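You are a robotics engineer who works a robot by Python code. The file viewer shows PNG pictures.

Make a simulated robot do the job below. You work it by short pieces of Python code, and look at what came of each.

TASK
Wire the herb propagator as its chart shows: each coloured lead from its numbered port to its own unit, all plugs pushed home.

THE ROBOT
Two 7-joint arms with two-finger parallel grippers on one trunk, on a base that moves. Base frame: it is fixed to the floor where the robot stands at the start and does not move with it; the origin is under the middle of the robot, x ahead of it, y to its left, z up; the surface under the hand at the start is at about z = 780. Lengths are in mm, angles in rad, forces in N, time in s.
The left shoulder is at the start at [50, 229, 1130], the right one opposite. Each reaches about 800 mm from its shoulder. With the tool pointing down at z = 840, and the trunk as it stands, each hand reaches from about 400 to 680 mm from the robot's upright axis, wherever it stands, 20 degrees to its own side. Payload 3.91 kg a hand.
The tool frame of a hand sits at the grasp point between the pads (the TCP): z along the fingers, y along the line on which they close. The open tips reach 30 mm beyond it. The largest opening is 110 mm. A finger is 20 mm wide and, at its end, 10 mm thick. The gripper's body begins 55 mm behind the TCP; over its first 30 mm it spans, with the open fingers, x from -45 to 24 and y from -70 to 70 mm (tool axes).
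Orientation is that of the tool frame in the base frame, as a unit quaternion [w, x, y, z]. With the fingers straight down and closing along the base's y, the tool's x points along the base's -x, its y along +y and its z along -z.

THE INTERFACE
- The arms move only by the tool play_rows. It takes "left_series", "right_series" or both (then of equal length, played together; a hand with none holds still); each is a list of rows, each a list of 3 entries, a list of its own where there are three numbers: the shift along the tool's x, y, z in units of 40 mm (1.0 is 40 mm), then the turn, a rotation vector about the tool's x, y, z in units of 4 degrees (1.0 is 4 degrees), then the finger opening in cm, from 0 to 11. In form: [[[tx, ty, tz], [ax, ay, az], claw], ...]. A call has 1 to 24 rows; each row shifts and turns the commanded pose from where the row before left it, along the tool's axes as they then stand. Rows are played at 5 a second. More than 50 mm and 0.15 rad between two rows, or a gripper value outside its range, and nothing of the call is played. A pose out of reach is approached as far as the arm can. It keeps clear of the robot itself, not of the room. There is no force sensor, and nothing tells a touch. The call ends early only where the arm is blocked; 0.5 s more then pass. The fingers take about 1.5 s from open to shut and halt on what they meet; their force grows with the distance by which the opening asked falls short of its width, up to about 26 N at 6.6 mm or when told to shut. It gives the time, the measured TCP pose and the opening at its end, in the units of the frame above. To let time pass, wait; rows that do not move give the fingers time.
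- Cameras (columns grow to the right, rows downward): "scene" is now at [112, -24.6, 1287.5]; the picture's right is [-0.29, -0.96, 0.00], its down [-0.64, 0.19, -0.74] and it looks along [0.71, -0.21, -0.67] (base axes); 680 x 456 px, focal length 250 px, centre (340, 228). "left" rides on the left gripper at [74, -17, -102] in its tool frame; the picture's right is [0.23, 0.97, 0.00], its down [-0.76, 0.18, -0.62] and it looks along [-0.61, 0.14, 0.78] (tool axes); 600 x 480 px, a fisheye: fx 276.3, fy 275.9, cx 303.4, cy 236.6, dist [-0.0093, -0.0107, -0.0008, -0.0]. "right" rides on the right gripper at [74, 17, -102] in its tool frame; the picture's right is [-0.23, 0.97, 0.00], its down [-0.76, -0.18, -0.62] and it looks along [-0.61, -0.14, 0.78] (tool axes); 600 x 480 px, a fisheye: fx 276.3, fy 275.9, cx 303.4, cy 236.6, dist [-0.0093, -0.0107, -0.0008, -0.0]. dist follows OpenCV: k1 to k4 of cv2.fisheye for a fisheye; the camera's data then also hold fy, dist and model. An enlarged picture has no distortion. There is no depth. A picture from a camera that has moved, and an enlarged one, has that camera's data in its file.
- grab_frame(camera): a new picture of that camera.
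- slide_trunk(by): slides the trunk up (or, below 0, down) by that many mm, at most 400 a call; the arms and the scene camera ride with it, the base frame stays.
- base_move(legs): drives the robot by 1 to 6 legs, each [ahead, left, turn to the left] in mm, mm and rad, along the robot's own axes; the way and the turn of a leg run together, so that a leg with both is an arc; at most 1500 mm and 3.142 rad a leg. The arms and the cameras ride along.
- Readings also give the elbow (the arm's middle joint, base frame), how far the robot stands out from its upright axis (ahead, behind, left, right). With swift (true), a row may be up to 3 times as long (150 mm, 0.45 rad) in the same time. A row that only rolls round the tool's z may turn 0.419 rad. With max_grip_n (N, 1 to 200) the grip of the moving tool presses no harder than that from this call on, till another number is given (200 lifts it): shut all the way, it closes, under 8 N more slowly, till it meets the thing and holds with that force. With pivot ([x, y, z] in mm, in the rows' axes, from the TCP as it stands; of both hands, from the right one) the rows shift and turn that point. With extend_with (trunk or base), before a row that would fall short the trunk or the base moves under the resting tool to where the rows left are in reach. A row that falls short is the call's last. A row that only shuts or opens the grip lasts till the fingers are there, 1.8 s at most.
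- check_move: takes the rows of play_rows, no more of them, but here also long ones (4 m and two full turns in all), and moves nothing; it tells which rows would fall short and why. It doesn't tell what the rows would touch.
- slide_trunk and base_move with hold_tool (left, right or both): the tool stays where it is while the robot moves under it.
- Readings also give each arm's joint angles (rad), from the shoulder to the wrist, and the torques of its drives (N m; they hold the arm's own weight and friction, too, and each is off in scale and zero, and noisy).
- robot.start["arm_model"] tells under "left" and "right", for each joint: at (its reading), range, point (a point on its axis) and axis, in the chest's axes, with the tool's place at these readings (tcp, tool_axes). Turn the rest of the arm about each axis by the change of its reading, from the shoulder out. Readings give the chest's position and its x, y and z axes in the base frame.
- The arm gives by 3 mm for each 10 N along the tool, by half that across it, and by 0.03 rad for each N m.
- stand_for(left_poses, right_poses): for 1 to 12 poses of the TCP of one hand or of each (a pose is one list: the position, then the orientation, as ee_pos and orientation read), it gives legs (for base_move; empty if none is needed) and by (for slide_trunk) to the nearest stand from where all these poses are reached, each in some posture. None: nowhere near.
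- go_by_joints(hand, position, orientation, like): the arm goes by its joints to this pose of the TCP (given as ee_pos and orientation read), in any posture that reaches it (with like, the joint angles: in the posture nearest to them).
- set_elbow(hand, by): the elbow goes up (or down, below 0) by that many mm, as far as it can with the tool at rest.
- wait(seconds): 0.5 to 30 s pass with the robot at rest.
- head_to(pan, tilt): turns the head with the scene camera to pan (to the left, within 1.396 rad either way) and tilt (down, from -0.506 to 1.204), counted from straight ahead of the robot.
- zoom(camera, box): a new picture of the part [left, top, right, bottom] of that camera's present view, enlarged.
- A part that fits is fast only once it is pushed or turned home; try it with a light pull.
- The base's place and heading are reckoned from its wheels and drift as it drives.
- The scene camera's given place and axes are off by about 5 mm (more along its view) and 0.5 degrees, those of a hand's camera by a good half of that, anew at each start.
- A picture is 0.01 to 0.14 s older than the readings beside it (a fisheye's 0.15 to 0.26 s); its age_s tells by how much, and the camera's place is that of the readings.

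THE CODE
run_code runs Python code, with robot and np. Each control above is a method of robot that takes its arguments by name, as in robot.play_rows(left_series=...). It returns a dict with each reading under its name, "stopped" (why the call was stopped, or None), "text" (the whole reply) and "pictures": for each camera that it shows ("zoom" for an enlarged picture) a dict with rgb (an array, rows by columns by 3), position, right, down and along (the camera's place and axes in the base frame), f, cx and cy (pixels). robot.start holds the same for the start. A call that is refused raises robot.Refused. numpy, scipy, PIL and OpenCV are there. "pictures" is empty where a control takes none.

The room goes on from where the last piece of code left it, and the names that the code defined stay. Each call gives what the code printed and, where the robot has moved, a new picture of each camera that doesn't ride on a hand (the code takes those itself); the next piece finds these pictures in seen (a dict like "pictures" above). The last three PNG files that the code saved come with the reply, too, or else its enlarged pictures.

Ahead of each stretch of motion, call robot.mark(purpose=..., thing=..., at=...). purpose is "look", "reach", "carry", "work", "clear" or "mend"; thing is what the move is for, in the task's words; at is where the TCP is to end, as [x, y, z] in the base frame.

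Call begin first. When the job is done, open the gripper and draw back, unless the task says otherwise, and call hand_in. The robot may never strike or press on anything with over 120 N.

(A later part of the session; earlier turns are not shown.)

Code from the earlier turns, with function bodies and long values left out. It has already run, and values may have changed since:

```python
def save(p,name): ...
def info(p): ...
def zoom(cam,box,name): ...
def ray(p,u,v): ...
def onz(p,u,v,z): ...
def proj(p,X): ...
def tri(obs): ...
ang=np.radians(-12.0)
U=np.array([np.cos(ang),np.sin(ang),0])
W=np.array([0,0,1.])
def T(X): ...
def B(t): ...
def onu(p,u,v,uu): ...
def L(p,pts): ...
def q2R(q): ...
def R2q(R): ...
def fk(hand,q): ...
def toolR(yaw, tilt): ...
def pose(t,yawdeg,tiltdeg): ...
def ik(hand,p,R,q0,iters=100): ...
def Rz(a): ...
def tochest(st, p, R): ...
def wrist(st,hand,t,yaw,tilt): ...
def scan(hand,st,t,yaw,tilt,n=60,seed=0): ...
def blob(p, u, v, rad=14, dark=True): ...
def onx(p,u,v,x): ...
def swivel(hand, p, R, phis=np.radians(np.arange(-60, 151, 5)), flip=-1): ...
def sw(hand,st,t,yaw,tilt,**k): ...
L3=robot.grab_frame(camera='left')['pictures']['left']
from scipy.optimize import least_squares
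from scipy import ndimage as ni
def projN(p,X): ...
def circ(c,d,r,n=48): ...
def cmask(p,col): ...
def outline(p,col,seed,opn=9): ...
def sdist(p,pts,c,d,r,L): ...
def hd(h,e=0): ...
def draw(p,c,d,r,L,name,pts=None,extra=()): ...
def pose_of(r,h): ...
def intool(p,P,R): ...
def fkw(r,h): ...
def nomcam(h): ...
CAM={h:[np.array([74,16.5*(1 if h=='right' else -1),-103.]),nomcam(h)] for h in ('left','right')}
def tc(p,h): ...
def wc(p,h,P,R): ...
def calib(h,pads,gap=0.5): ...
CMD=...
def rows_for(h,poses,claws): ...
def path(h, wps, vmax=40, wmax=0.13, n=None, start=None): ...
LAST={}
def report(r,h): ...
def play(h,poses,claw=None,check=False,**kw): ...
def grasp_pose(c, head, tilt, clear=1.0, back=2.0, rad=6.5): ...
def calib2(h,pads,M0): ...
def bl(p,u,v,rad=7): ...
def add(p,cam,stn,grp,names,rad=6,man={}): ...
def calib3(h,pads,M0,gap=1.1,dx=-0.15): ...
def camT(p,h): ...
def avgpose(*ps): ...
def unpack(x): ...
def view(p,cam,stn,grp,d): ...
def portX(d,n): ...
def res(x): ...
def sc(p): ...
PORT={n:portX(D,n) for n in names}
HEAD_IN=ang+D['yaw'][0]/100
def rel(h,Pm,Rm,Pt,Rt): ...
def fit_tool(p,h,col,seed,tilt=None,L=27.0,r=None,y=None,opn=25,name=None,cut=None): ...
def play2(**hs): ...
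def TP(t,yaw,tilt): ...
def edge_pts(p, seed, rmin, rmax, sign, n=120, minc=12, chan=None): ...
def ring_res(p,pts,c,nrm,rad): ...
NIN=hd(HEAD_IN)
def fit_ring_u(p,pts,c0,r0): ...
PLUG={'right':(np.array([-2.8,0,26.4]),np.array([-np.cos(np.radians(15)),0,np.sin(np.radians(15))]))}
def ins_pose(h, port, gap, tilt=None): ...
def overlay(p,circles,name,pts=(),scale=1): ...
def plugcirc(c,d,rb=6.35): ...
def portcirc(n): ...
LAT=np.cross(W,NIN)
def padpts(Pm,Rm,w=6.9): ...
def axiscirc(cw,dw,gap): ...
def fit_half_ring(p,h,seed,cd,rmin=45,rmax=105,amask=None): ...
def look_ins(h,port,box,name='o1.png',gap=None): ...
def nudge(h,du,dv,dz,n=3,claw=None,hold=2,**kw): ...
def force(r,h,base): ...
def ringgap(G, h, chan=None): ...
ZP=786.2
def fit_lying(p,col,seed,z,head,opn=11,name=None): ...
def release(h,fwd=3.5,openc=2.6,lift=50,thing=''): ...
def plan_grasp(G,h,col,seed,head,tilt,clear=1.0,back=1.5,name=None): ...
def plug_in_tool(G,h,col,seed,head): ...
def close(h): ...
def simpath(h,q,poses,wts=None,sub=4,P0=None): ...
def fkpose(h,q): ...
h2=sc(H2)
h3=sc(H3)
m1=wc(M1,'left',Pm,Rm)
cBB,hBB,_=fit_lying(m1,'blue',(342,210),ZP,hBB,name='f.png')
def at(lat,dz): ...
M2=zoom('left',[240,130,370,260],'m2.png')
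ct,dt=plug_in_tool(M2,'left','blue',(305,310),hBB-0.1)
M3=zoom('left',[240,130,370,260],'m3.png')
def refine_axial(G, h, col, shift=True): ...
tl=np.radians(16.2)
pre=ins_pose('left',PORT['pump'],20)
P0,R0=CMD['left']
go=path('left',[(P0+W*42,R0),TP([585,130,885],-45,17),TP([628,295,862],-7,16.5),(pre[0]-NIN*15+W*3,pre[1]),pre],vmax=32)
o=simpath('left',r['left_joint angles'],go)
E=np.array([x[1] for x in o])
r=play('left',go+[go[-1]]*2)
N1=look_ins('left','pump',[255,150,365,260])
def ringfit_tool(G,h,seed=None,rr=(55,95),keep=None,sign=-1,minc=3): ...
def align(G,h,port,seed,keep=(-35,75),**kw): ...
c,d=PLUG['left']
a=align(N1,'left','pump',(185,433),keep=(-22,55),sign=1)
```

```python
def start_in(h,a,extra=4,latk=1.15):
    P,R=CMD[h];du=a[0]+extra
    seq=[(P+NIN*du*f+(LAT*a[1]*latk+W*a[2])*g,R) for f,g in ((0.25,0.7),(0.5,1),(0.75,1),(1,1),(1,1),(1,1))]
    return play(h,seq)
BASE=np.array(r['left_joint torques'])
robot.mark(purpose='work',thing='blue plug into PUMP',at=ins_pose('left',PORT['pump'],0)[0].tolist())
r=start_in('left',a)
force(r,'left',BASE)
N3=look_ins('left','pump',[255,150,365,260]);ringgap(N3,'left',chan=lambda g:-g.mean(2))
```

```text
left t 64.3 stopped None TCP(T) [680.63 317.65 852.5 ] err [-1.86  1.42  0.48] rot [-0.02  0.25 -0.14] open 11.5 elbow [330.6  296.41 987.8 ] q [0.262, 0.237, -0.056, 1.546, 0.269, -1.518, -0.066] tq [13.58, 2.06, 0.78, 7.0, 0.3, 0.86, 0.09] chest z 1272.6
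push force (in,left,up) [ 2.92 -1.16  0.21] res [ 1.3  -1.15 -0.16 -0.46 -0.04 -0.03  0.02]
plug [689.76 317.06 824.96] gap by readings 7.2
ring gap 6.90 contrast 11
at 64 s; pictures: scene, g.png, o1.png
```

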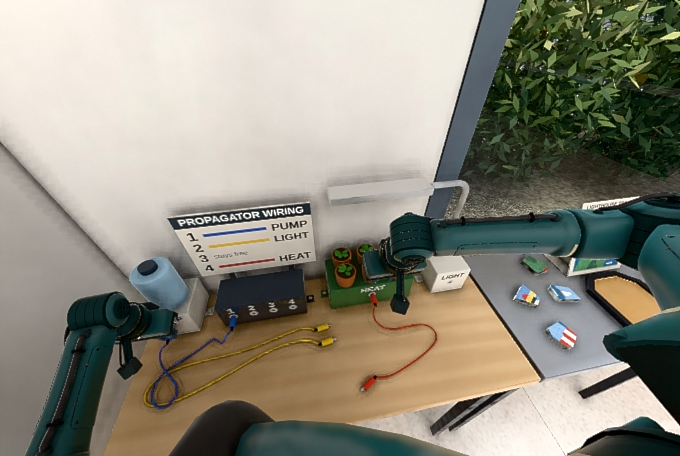

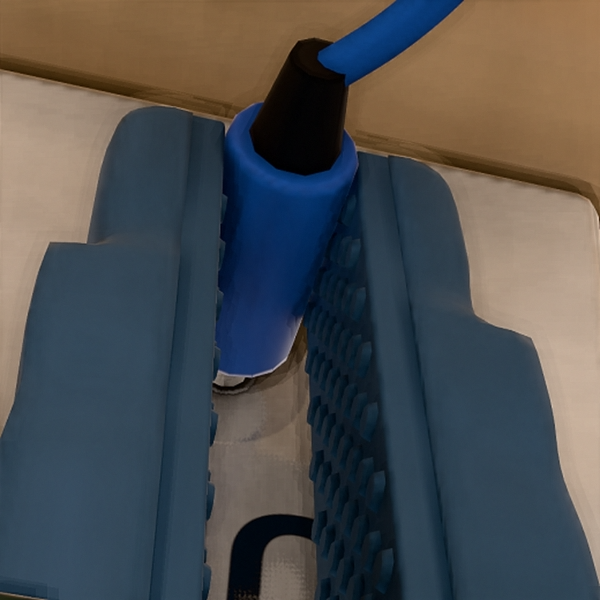

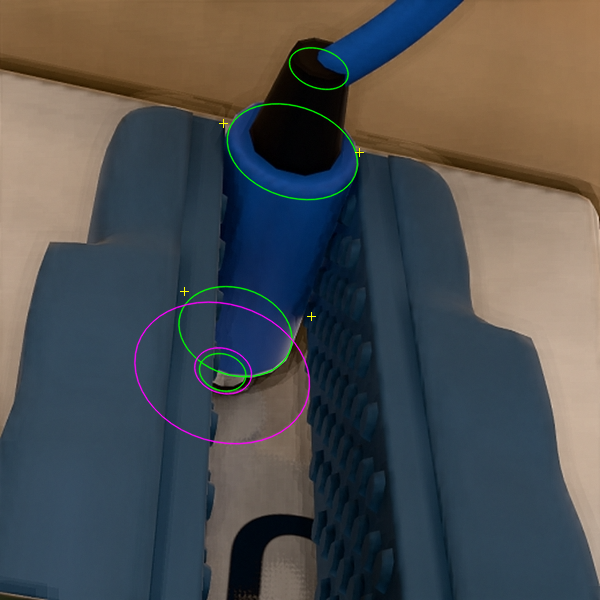

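```python
r=nudge('left',16,0.3,0,n=4)
force(r,'left',BASE)
N4=look_ins('left','pump',[255,150,365,260],gap=0);ringgap(N4,'left',chan=lambda g:-g.mean(2))
N2=zoom('scene',[125,290,238,366],'n2.png')
```

```text
left t 65.7 stopped None TCP(T) [689.96 316.57 852.2 ] err [-8.54  0.16  0.18] rot [ 0.13  1.51 -0.06] open 11.5 elbow [345.95 294.87 991.4 ] q [0.312, 0.232, -0.068, 1.482, 0.269, -1.527, -0.07] tq [21.68, 1.88, 1.3, 7.74, 0.01, 2.98, 0.07] chest z 1272.7
push force (in,left,up) [12.53  0.77  2.1 ] res [ 4.13 -1.67 -0.63 -1.87 -0.05 -0.09 -0.04]
plug [698.65 316.93 825.64] gap by readings -1.7
ring gap -1.95 contrast 14
at 66 s; pictures: scene, g.png, o1.png, n2.png
```

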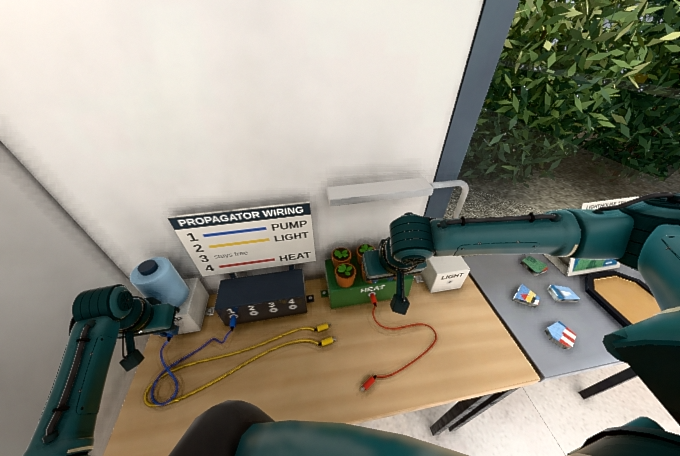

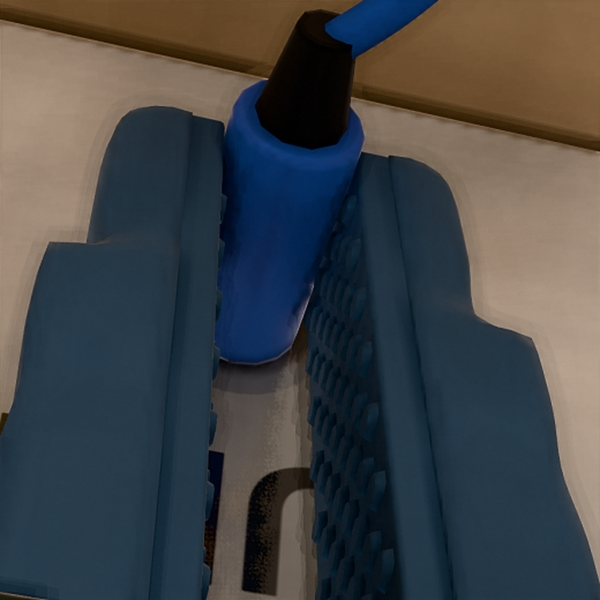

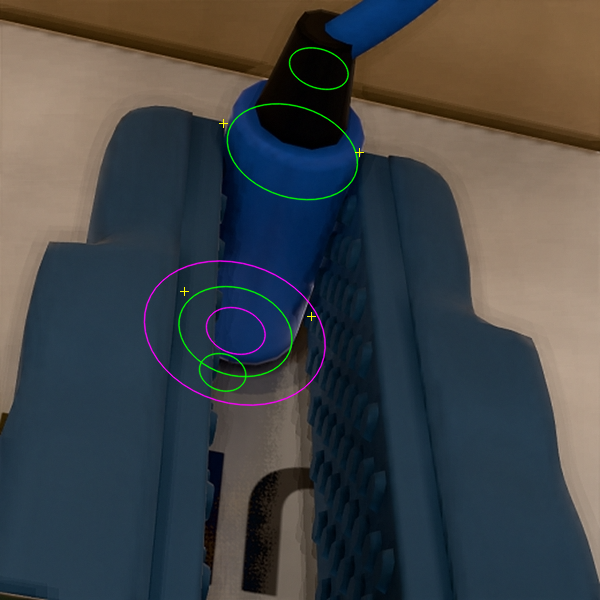

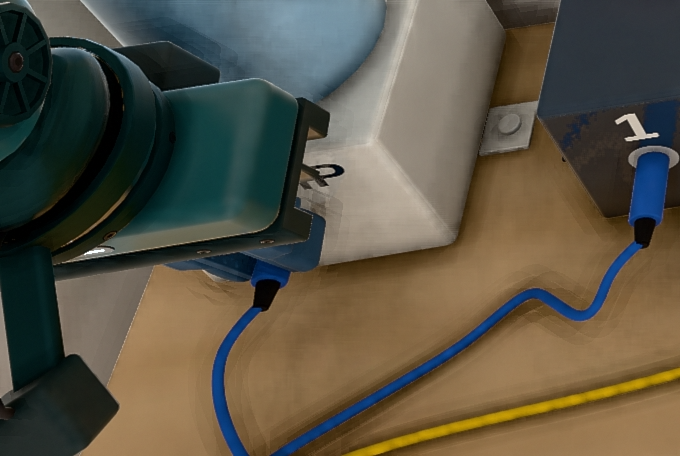

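```python
r=nudge('left',-14,0,0,n=3)
force(r,'left',BASE)
N5=look_ins('left','pump',[255,150,365,260],gap=0);ringgap(N5,'left',chan=lambda g:-g.mean(2))
N2=zoom('scene',[125,290,238,366],'n2.png')
```

```text
left t 66.8 stopped None TCP(T) [688.36 317.35 853.  ] err [3.87 0.84 0.98] rot [ 0.14 -0.71  0.09] open 11.4 elbow [334.21 296.26 986.6 ] q [0.276, 0.236, -0.059, 1.529, 0.271, -1.497, -0.068] tq [9.06, 3.71, 0.9, 6.13, 0.19, -0.75, 0.07] chest z 1272.4
push force (in,left,up) [-5.1  -1.02  0.34] res [ 0.25 -0.21  0.03 -0.1  -0.01 -0.01  0.  ]
plug [698.3  317.3  826.15] gap by readings -1.3
ring gap 2.30 contrast 3
at 67 s; pictures: scene, g.png, o1.png, n2.png
```

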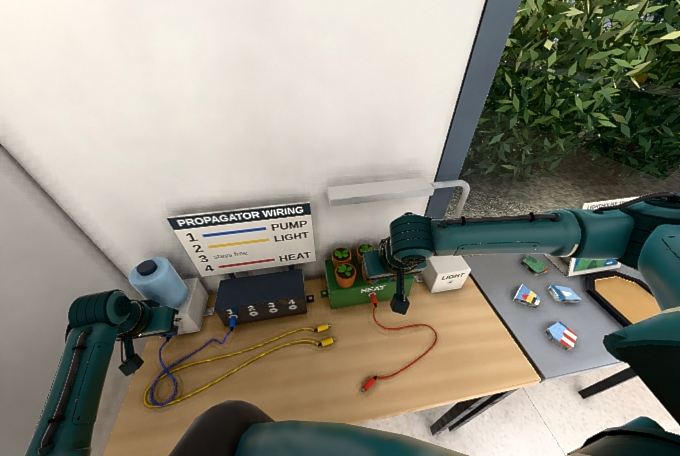

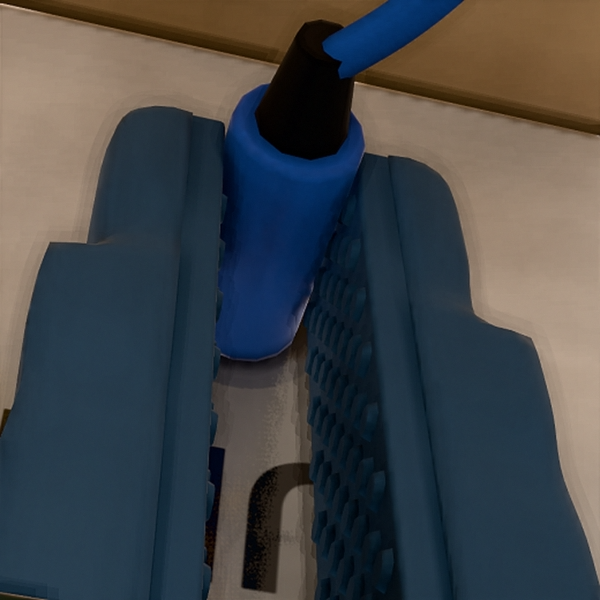

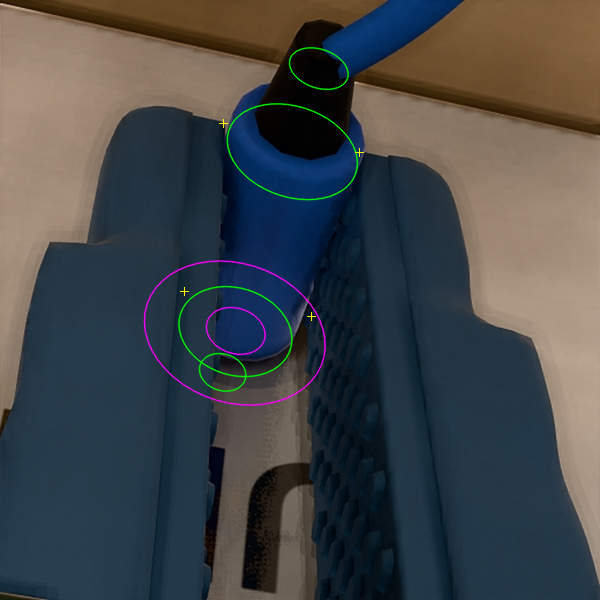

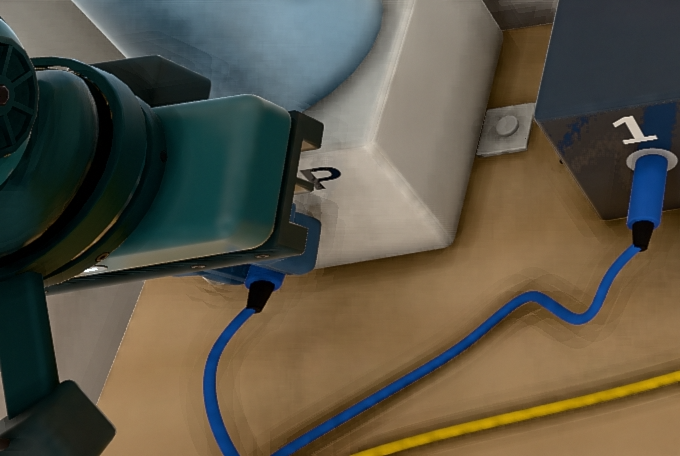

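```python
t=tc(L3,'left')
for uv in ((115,239),(488,297)):
    o,d=ray(t,*uv);print('rail corner',o+d*(-55-o[2])/d[2])
for uv in ((80,299),(508,347),(78,310),(503,355),(44,392),(527,415)):
    o,d=ray(t,*uv);print(uv,[ (o+d*(x-o[0])/d[0]).round(1) for x in (22,24,27)])
print('controller bottom right',T(onz(h2,255,228,780)),'heat bottom left',T(onz(h2,400,204,780)))
print('top right',T(onu(h2,243,124,708.5)))
cYA,hYA,_=fit_lying(m1 if False else h3,'yellow',(317,135),ZP,ang+np.radians(-83),15,name='f.png')
YA=zoom('scene',[265,290,378,366],'ya.png')
```

```text
rail corner [ 23.02 -55.42 -55.  ]
rail corner [ 23.49  56.1  -55.  ]
(80, 299) [array([ 22. , -55.6, -74.5]), array([ 24. , -54. , -75.5]), array([ 27. , -51.6, -77.1])]
(508, 347) [array([ 22. ,  57.1, -73.9]), array([ 24.,  54., -75.]), array([ 27. ,  49.4, -76.6])]
(78, 310) [array([ 22. , -54.6, -77.3]), array([ 24. , -53. , -78.2]), array([ 27. , -50.7, -79.7])]
(503, 355) [array([ 22. ,  52.9, -76.4]), array([ 24. ,  50. , -77.4]), array([ 27. ,  45.7, -78.9])]
(44, 392) [array([ 22. , -54.5, -98. ]), array([ 24. , -53. , -98.1]), array([ 27. , -50.6, -98.2])]
(527, 415) [array([ 22. ,  55.3, -97.3]), array([ 24. ,  52.3, -97.4]), array([ 27. ,  47.8, -97.6])]
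controller bottom right [710.8  -11.58 780.  ] heat bottom left [710.44 -79.24 780.  ]
top right [708.5  -14.42 868.33]
yellow plug [657.64 -48.62 786.2 ] head -81.27 r,L [ 7.34 25.04] res 0.39
at 67 s; pictures: f.png, ya.png
```

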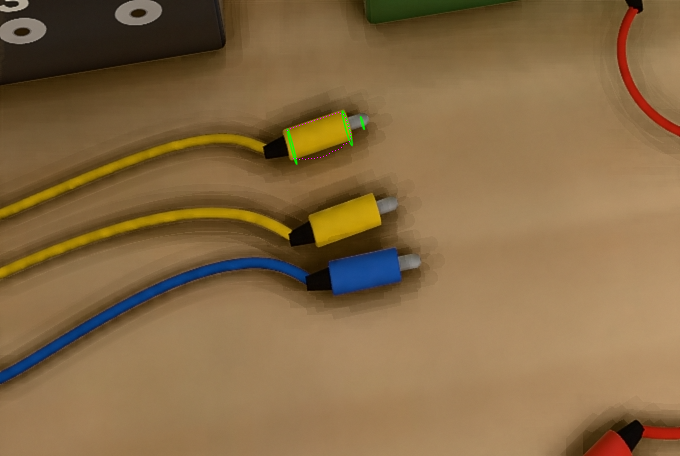

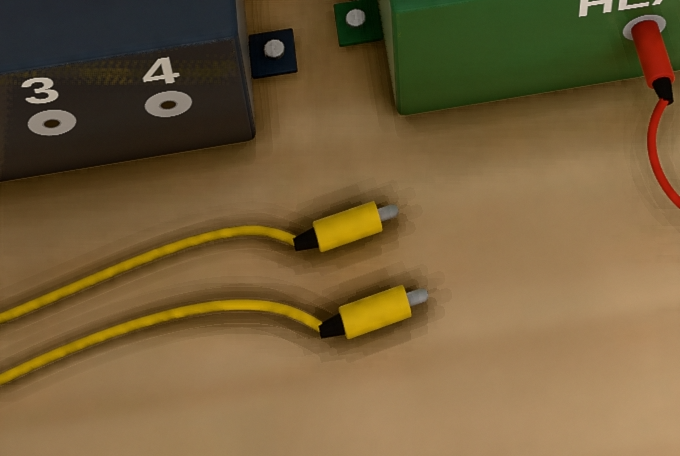

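```python
r=release('left',fwd=4,openc=2.7,lift=45,thing='blue plug in PUMP')
hYA=ang+np.radians(-82);cYA=B([657.5,-48.5,ZP])
Pg,Rg=grasp_pose(cYA,hYA,12,clear=0.5,back=1.5,rad=6.4);pre=Pg+W*36-U*5
go=path('left',[TP([640,220,905],-18,15),TP([630,60,895],-60,13),(pre,Rg)],vmax=36)
o=simpath('left',r['left_joint angles'],go);E=np.array([x[1] for x in o]);print(E[:,1].max(),np.array([x[0] for x in o])[:,5].min(),o[-1])
play('left',go,check=True)
assert E[:,1].max()<325 and len(go)<=22
robot.mark(purpose='reach',thing='yellow lead, far plug',at=Pg.tolist())
r=play('left',go+[go[-1]]*2)
O1=zoom('left',[230,110,370,250],'o1.png')
O2=zoom('scene',[135,290,248,366],'o2.png')
save(robot.grab_frame(camera='left')['pictures']['left'],'l.png')
```

```text
left t 68.3 stopped None TCP(T) [670.49 317.75 895.6 ] err [-0.45  1.13  0.37] rot [ 0.08 -0.23  0.09] open 27.6 elbow [331.63 303.58 986.9 ] q [0.262, 0.258, -0.04, 1.693, 0.29, -1.653, -0.04] tq [12.41, 3.47, 0.84, 6.15, 0.05, 0.33, 0.09] chest z 1272.8
297.382332570196 -1.770810470006725 (array([ 0.51, -0.12, -0.78,  1.27,  0.42, -1.56, -0.75]), array([ 408.39,  181.3 , 1010.89]))
13 every row is in reach
left t 71.4 stopped None TCP(T) [649.51 -40.95 847.6 ] err [-1.91 -0.12 -0.12] rot [-0.18 -0.1   0.01] open 27.6 elbow [ 409.79  184.02 1009.  ] q [0.508, -0.11, -0.787, 1.272, 0.424, -1.553, -0.742] tq [12.2, -5.89, 1.19, 6.58, 0.07, 0.26, 0.11] chest z 1272.7
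at 71 s; pictures: scene, o1.png, o2.png, l.png
```

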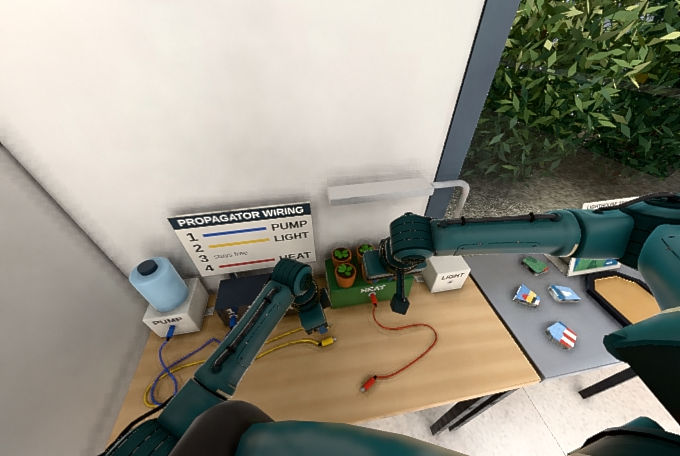

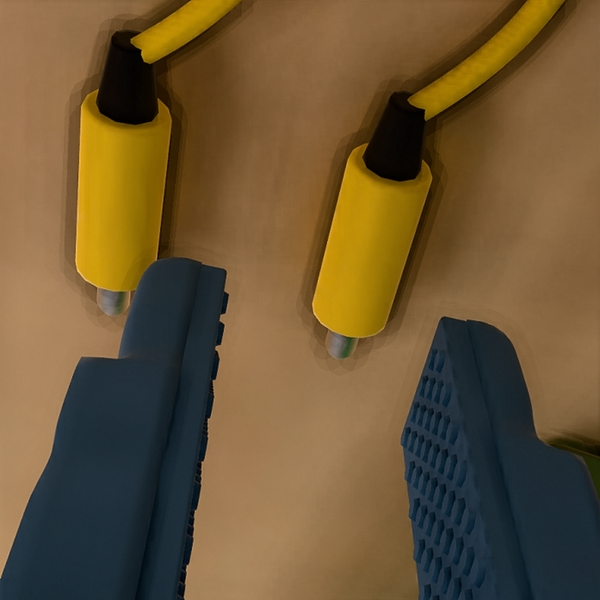

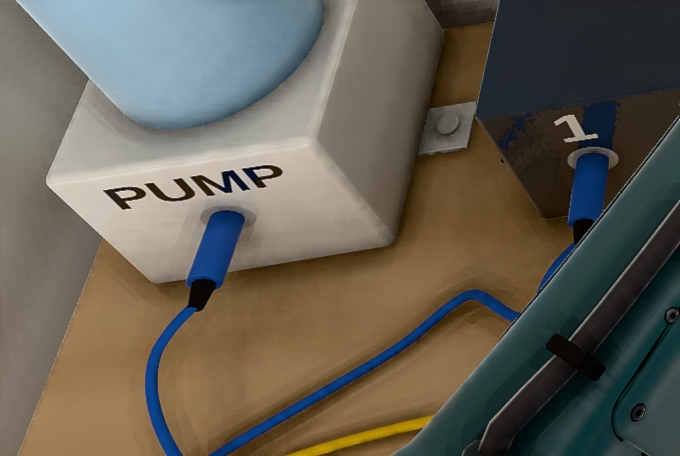

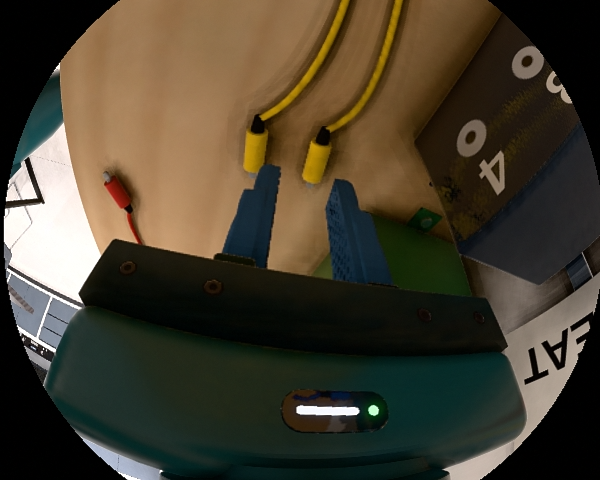

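```python
tgt,cYA,hYA=plan_grasp(O1,'left','yellow',(372,250),hYA,12,clear=0.4,back=1.5,name='f.png')
far=np.cross(W,hd(hYA));tgt=(tgt[0]-far*4.5,tgt[1])
pp=path('left',[tgt],vmax=12,n=4)
r=play('left',pp+[pp[-1]]*2)
P1=zoom('left',[240,130,370,260],'p1.png')
ct,dt=plug_in_tool(P1,'left','yellow',(335,310),hYA)
```

```text
yellow plug [658.05 -45.51 786.2 ] head -81.49 r,L [ 6.34 32.48] res 0.97
TCP now [650.2  -40.75 847.72] grasp [656.9  -37.86 811.62] move [  6.7    2.89 -36.1 ]
left t 72.6 stopped None TCP(T) [653.44 -38.28 811.1 ] err [-0.24  0.34 -0.52] rot [-0.03  0.02 -0.01] open 27.6 elbow [ 408.83  180.85 1010.6 ] q [0.499, -0.119, -0.792, 1.152, 0.417, -1.44, -0.773] tq [12.97, -6.01, 1.04, 6.55, 0.12, 0.16, 0.12] chest z 1272.7
yellow plug [656.49 -16.32 786.2 ] head -87.76 r,L [ 6.63 89.24] res 11.56
TCP [653.48 -38.35 811.74] plug in tool [26.16  6.26 20.56] [-0.97 -0.11  0.21] tilt 11.8788771503664
at 73 s; pictures: scene, f.png, p1.png
```

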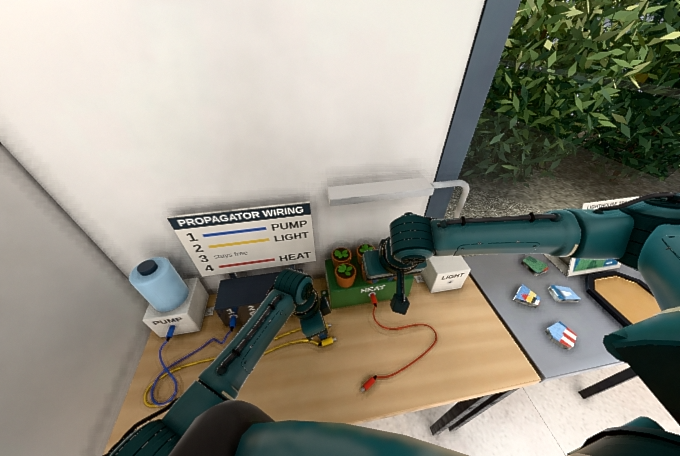

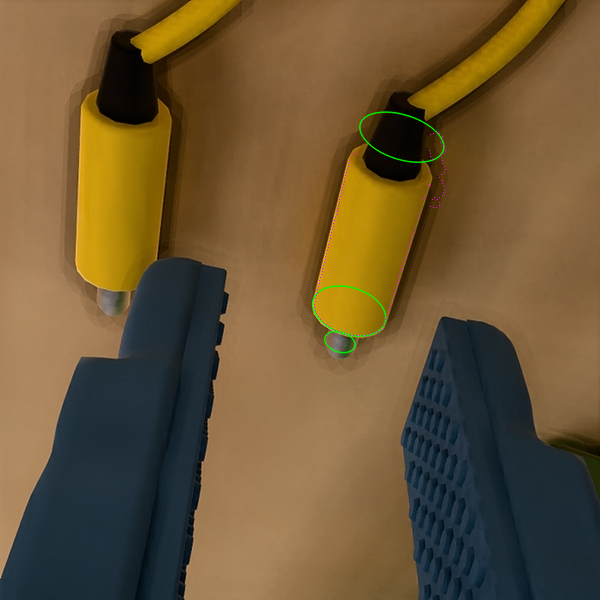

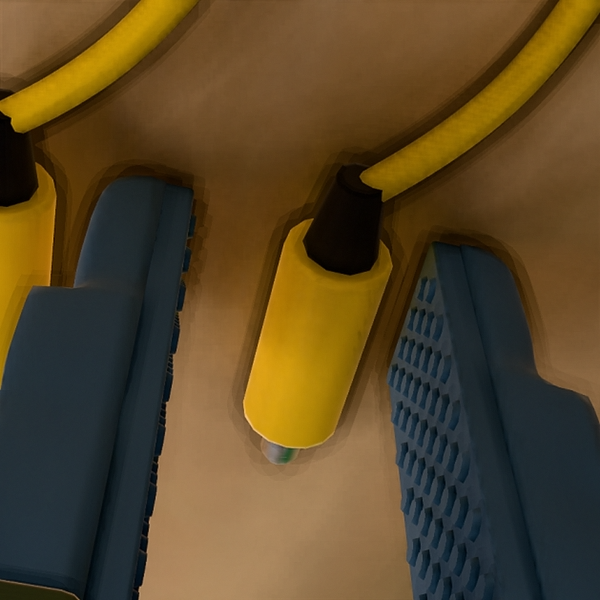

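```python
def cmask(p,col):
    g=np.asarray(p['rgb']).astype(float);R,G,Bl=g[...,0],g[...,1],g[...,2];s=R+G+Bl+1
    if col=='blue': return (Bl-R)/s>0.12
    if col=='red': return (R-G)/s>0.36
    if col=='yellow': return ((G-Bl)/s>0.30)&(G>0.66*R)&(R>85)
ct,dt=plug_in_tool(P1,'left','yellow',(318,340),hYA)
assert -7<ct[0]<0
r=close('left')
P2=zoom('left',[240,130,370,260],'p2.png')
d=np.array([dt[0],0,dt[2]]);d/=np.linalg.norm(d);PLUG['left']=(np.array([ct[0],-0.3,ct[2]]),d)
refine_axial(P2,'left','yellow')
overlay(tc(P2,'left'),plugcirc(*PLUG['left'],rb=6.25),'o1.png')
```

```text
yellow plug [658.12 -48.15 786.2 ] head -80.42 r,L [ 6.21 27.19] res 0.37
TCP [653.48 -38.35 811.74] plug in tool [-4.87  3.13 27.13] [-0.98  0.02  0.21] tilt 11.950696529634785
left t 73.6 stopped None TCP(T) [653.54 -38.26 811.3 ] err [-0.14  0.36 -0.32] rot [-0.03  0.02 -0.01] open 11.6 elbow [ 408.83  180.85 1010.6 ] q [0.501, -0.119, -0.792, 1.152, 0.417, -1.442, -0.773] tq [12.74, -6.45, 0.94, 6.29, 0.12, 0.19, 0.09] chest z 1272.7
axial shift -0.70
(array([-4.19, -0.3 , 26.99]), array([-0.98,  0.  ,  0.21]))
at 74 s; pictures: scene, p2.png, o1.png
```

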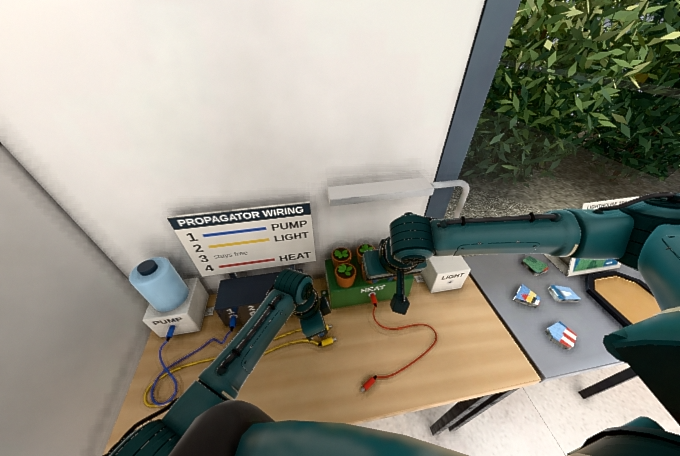

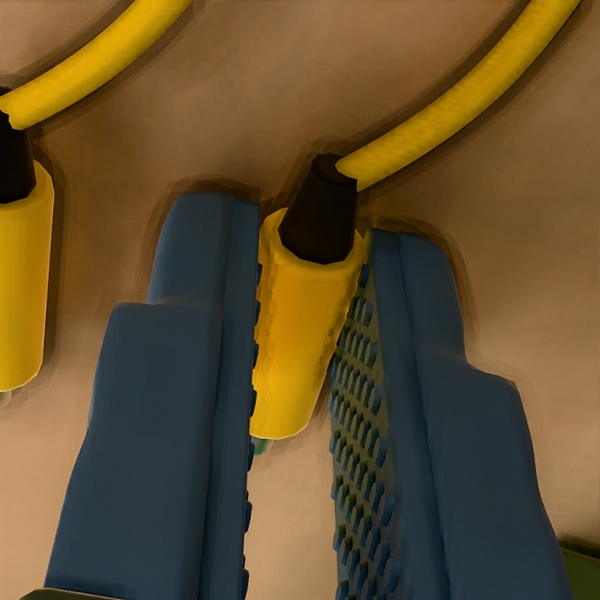

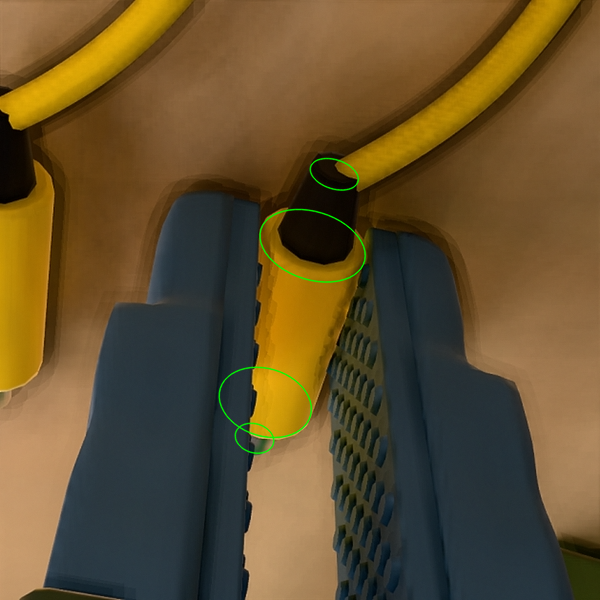

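```python
pre=ins_pose('left',PORT['p2'],20);print(T(pre[0]))
P0,R0=CMD['left']
go=path('left',[(P0+W*40-U*5,R0),TP([635,50,872],-42,12),(pre[0]-NIN*20+W*5-LAT*4,toolR(HEAD_IN-0.08,np.radians(12))),pre],vmax=26,wmax=0.14)
o=simpath('left',r['left_joint angles'],go);E=np.array([x[1] for x in o]);print(E[:,1].max(),np.array([x[0] for x in o])[:,5].min())
play('left',go,check=True)
assert E[:,1].max()<320 and len(go)<=22
robot.mark(purpose='carry',thing='yellow lead to port 2',at=pre[0].tolist())
r=play('left',go+[go[-1]]*2)
Q1=look_ins('left','p2',[255,150,365,260])
```

```text
[665.85 123.44 849.94]
222.75701301512197 -1.6953117130697553
13 every row is in reach
left t 76.7 stopped None TCP(T) [665.67 123.5  849.9 ] err [-0.18  0.06 -0.04] rot [-0.13  0.08  0.05] open 11.6 elbow [342.01 202.33 976.4 ] q [0.258, -0.045, -0.374, 1.573, -0.003, -1.63, 0.258] tq [11.53, -3.24, -0.04, 6.9, -0.07, 0.18, 0.06] chest z 1272.5
plug [674.7  122.78 824.18] gap by readings 20.8
at 77 s; pictures: scene, g.png, o1.png
```

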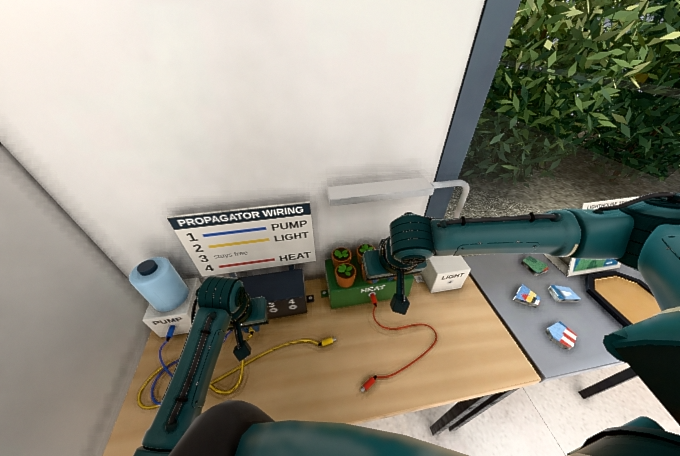

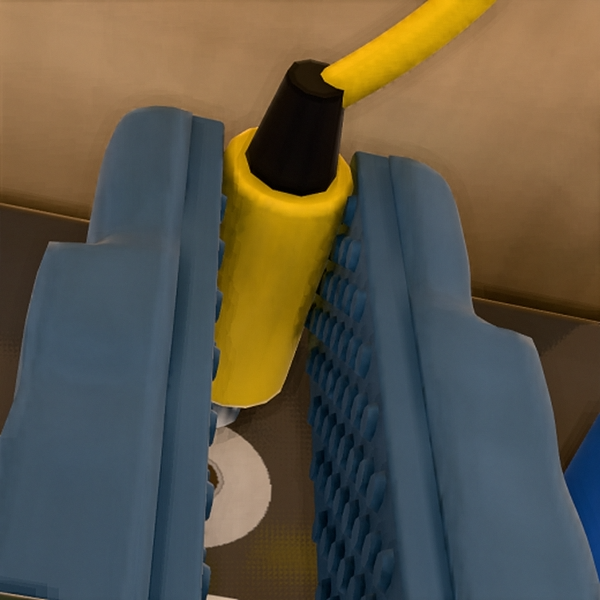

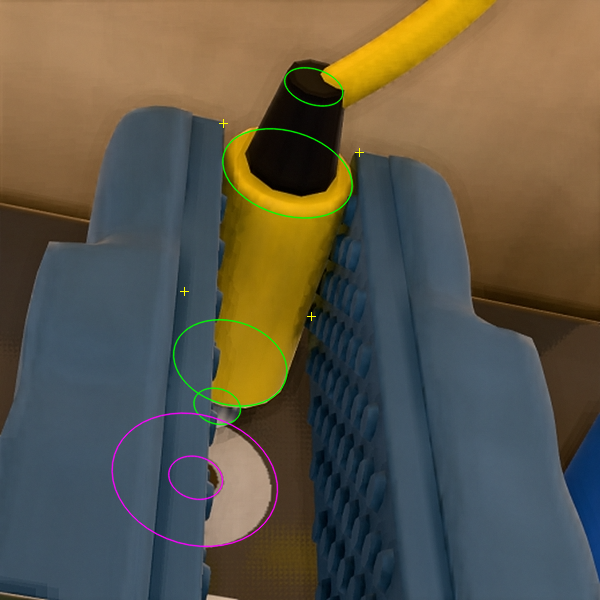

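```python
a=align(Q1,'left','p2',(190,480),keep=(-35,70))
assert abs(a[1])<2 and abs(a[2])<2 and 8<a[0]<15
BASE=np.array(r['left_joint torques'])
robot.mark(purpose='work',thing='yellow plug into port 2',at=ins_pose('left',PORT['p2'],0)[0].tolist())
r=start_in('left',a)
force(r,'left',BASE)
Q2=look_ins('left','p2',[255,150,365,260]);ringgap(Q2,'left')
```

```text
ring: gap 21.25 lateral -0.73 res 0.16 n 70
port now [709.34 121.85 824.55] prior [709.03 122.82 824.4 ] tip->port in 12.37 left -0.77 up 0.30 axis off deg [ 0.   -0.02]
left t 78.0 stopped None TCP(T) [679.51 122.35 851.  ] err [-2.7  -0.08  0.76] rot [-0.22  0.32  0.06] open 11.6 elbow [356.13 198.89 981.5 ] q [0.307, -0.059, -0.367, 1.508, 0.0, -1.621, 0.255] tq [13.71, -4.38, -0.14, 7.17, -0.06, 0.95, 0.07] chest z 1273.1
push force (in,left,up) [ 3.47 -0.96  0.23] res [ 0.58 -0.48 -0.06 -0.39 -0.01 -0.01  0.03]
plug [689.07 122.64 825.01] gap by readings 6.5
ring gap 6.40 contrast 50
at 78 s; pictures: scene, o2.png, g.png, o1.png
```

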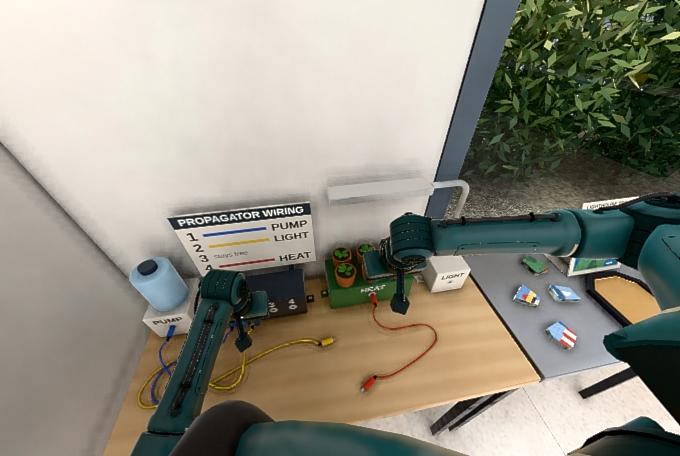

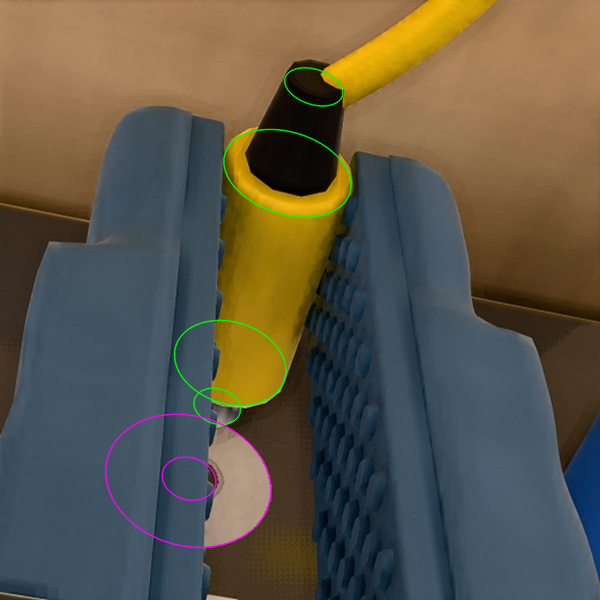

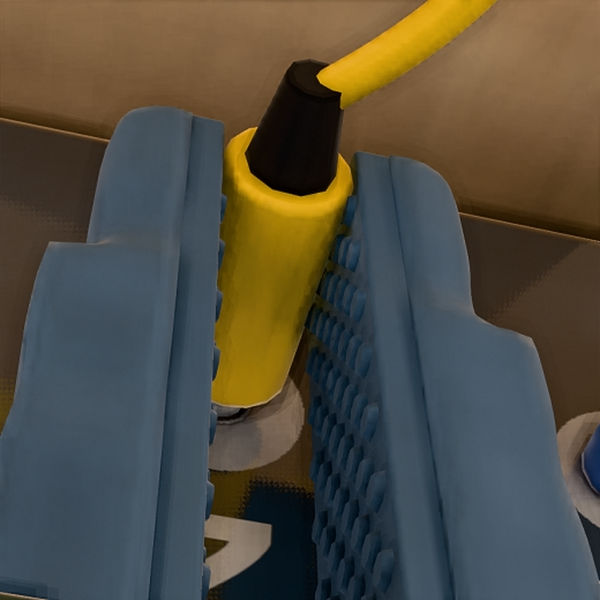

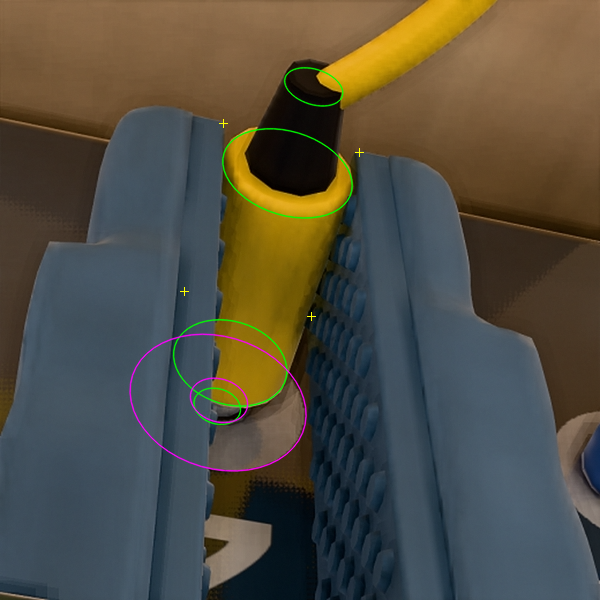

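```python
r=nudge('left',15.5,0,0,n=4)
F=force(r,'left',BASE)
Q3=look_ins('left','p2',[255,150,365,260],gap=0,name='o1.png');g=ringgap(Q3,'left')
if g<0.7:
    r=nudge('left',-14.5,0,0,n=3)
    force(r,'left',BASE)
    Q4=look_ins('left','p2',[255,150,365,260],gap=0,name='o2.png');ringgap(Q4,'left')
```

```text
left t 79.3 stopped None TCP(T) [688.56 123.05 850.2 ] err [-9.15  0.73 -0.04] rot [-0.18  1.7   0.16] open 11.6 elbow [367.29 198.81 990.6 ] q [0.351, -0.07, -0.358, 1.442, 0.012, -1.625, 0.248] tq [22.17, -4.8, 0.78, 8.63, -1.1, 3.11, 0.07] chest z 1271.4
push force (in,left,up) [13.58  1.07  3.95] res [ 2.71 -1.39 -0.48 -1.73 -0.03 -0.05 -0.01]
plug [697.3  123.3  824.64] gap by readings -1.8
ring gap -0.80 contrast 46
left t 80.4 stopped None TCP(T) [686.43 122.49 848.8 ] err [ 3.22  0.07 -1.44] rot [-0.04 -0.29  0.17] open 11.6 elbow [360.01 198.9  986.  ] q [0.316, -0.059, -0.365, 1.491, 0.003, -1.599, 0.25] tq [9.95, -3.82, -0.4, 6.96, 0.1, -0.84, 0.11] chest z 1271.1
push force (in,left,up) [-5.72  0.33  2.62] res [-0.24 -0.55 -0.09  0.01 -0.02  0.    0.04]
plug [696.28 122.11 823.72] gap by readings -0.8
ring gap -0.20 contrast 43
at 80 s; pictures: scene, o1.png, g.png, o2.png
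```

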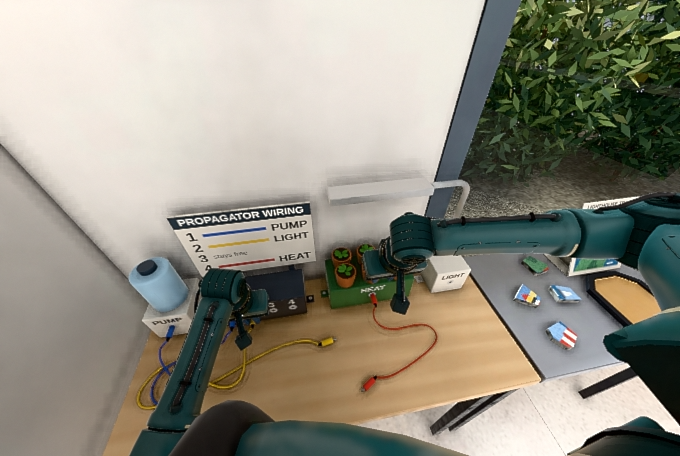

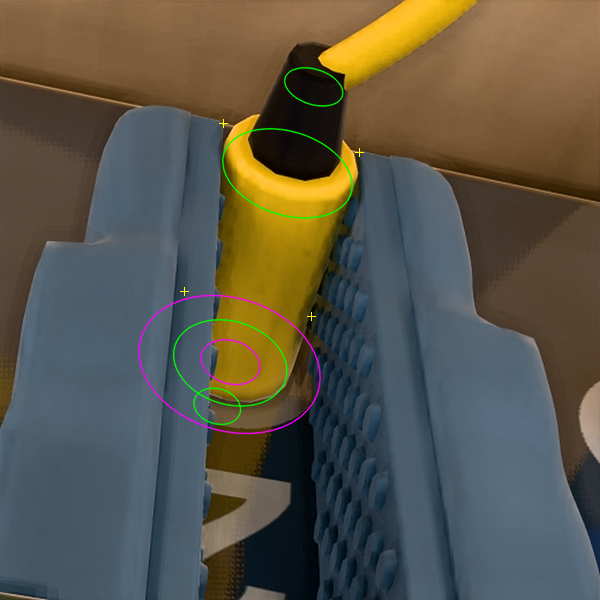

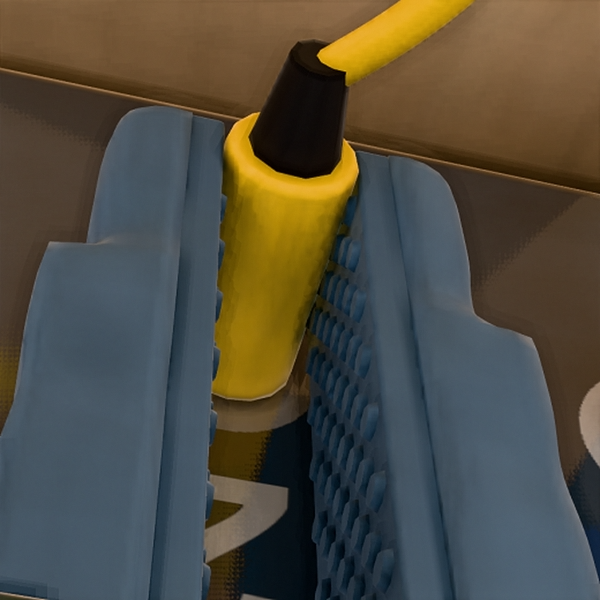

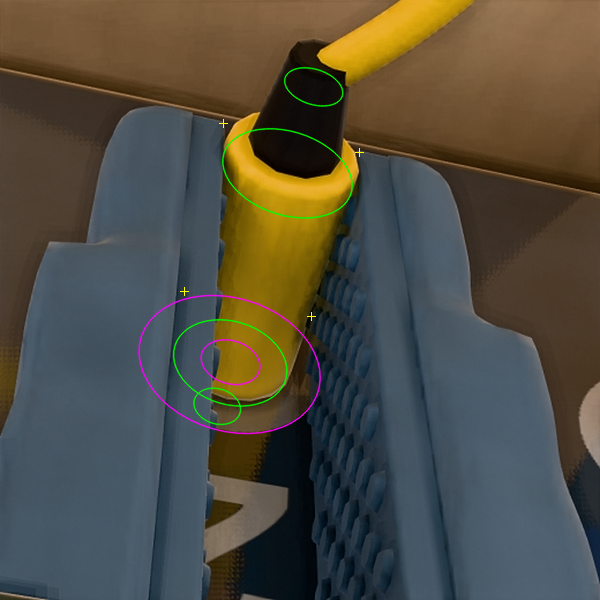

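```python
r=release('left',fwd=4.2,openc=2.6,lift=45,thing='yellow plug in port 2')
H4=zoom('scene',[265,290,378,366],'h4.png');h4=sc(H4)
sd=proj(h4,B([619,-54,ZP]));cYB,hYB,_=fit_lying(h4,'yellow',sd,ZP,ang+np.radians(-81),15,name='f.png')
Pg,Rg=grasp_pose(cYB,hYB,12,clear=0.5,back=1.5,rad=6.4);pre=Pg+W*36
goR=path('right',[TP([625,-100,915],-52,15),(pre,Rg)],vmax=30)
goL=path('left',[TP([640,170,940],0,22),TP([590,265,985],0,40)],vmax=22)
for h,go in (('right',goR),('left',goL)):
    o=simpath(h,r[h+'_joint angles'],go);E=np.array([x[1] for x in o]);print(h,E[:,1].max(),np.array([x[0] for x in o])[:,5].min(),o[-1]);play(h,go,check=True)
```

```text
left t 81.9 stopped None TCP(T) [672.42 121.56 895.4 ] err [-0.67 -0.94  1.14] rot [-0.21  0.2   0.29] open 25.6 elbow [361.87 197.86 984.6 ] q [0.316, -0.061, -0.367, 1.649, 0.002, -1.766, 0.251] tq [12.46, -4.3, 0.13, 5.94, -0.04, 0.25, 0.07] chest z 1273.4
yellow plug [619.81 -51.57 786.2 ] head -80.51 r,L [ 6.25 32.09] res 0.31
right -290.6957099831269 -1.7180949467717825 (array([ 0.85,  0.31, -1.42,  1.55,  0.8 , -1.67,  2.74]), array([ 527.57, -290.7 , 1073.87]))
12 every row is in reach
left 288.8905340735325 -1.78005824895827 (array([-0.13,  0.26, -0.01,  2.35,  0.24, -1.5 ,  0.1 ]), array([213.71, 288.89, 971.58]))
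10 every row is in reach
at 82 s; pictures: scene, h4.png, f.png
```

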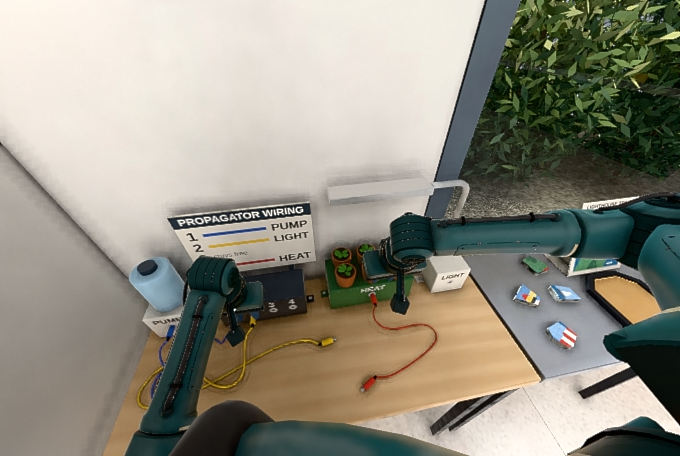

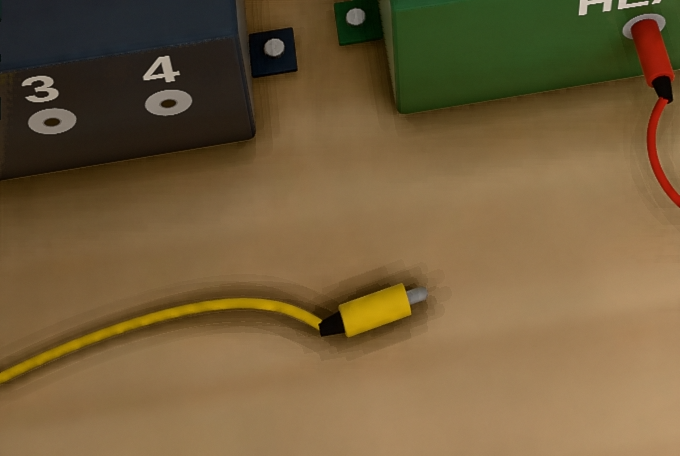

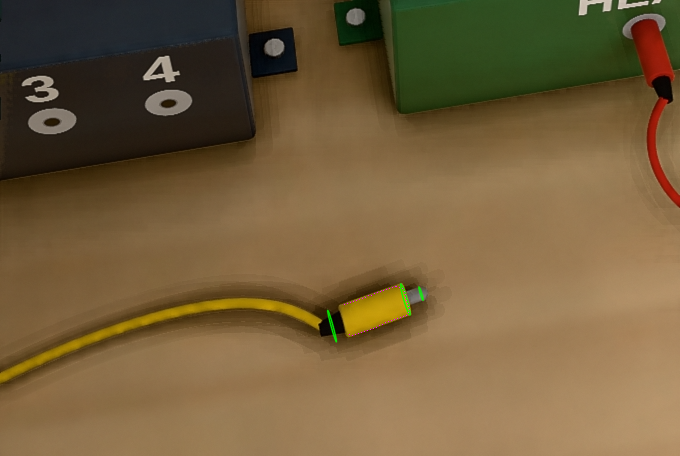

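```python
cYB=B([619.5,-54,ZP])
Pg,Rg=grasp_pose(cYB,hYB,12,clear=0.5,back=1.5,rad=6.4);pre=Pg+W*36
goR=path('right',[TP([625,-100,915],-52,15),(pre,Rg)],vmax=30)
robot.mark(purpose='reach',thing='yellow lead, free plug',at=Pg.tolist())
r=play2(right=(goR+[goR[-1]]*2,2.6),left=(goL,2.6))
S1_=zoom('right',[245,120,375,250],'s1.png')
S2_=zoom('scene',[125,295,295,425],'s2.png')
save(robot.grab_frame(camera='left')['pictures']['left'],'l.png')
```

```text
right t 84.7 stopped None TCP(T) [620.47 -45.29 847.4 ] err [ 2.25  1.08 -0.32] rot [-0.09 -0.35  0.19] open 25.9 elbow [ 527.68 -290.74 1075.8 ] q [0.834, 0.304, -1.405, 1.55, 0.787, -1.679, 2.735] tq [9.93, -0.82, 5.9, 2.65, -0.06, -0.01, -0.11] chest z 1273.3
left t 84.7 stopped None TCP(T) [590.87 264.73 986.5 ] err [ 0.87 -0.27  1.5 ] rot [-0.2   0.05  0.04] open 25.6 elbow [211.98 289.81 971.4 ] q [-0.134, 0.26, -0.01, 2.358, 0.234, -1.497, 0.099] tq [6.14, 2.1, 0.75, 5.83, -0.16, 0.51, 0.11] chest z 1273.3
at 85 s; pictures: scene, s1.png, s2.png, l.png
```

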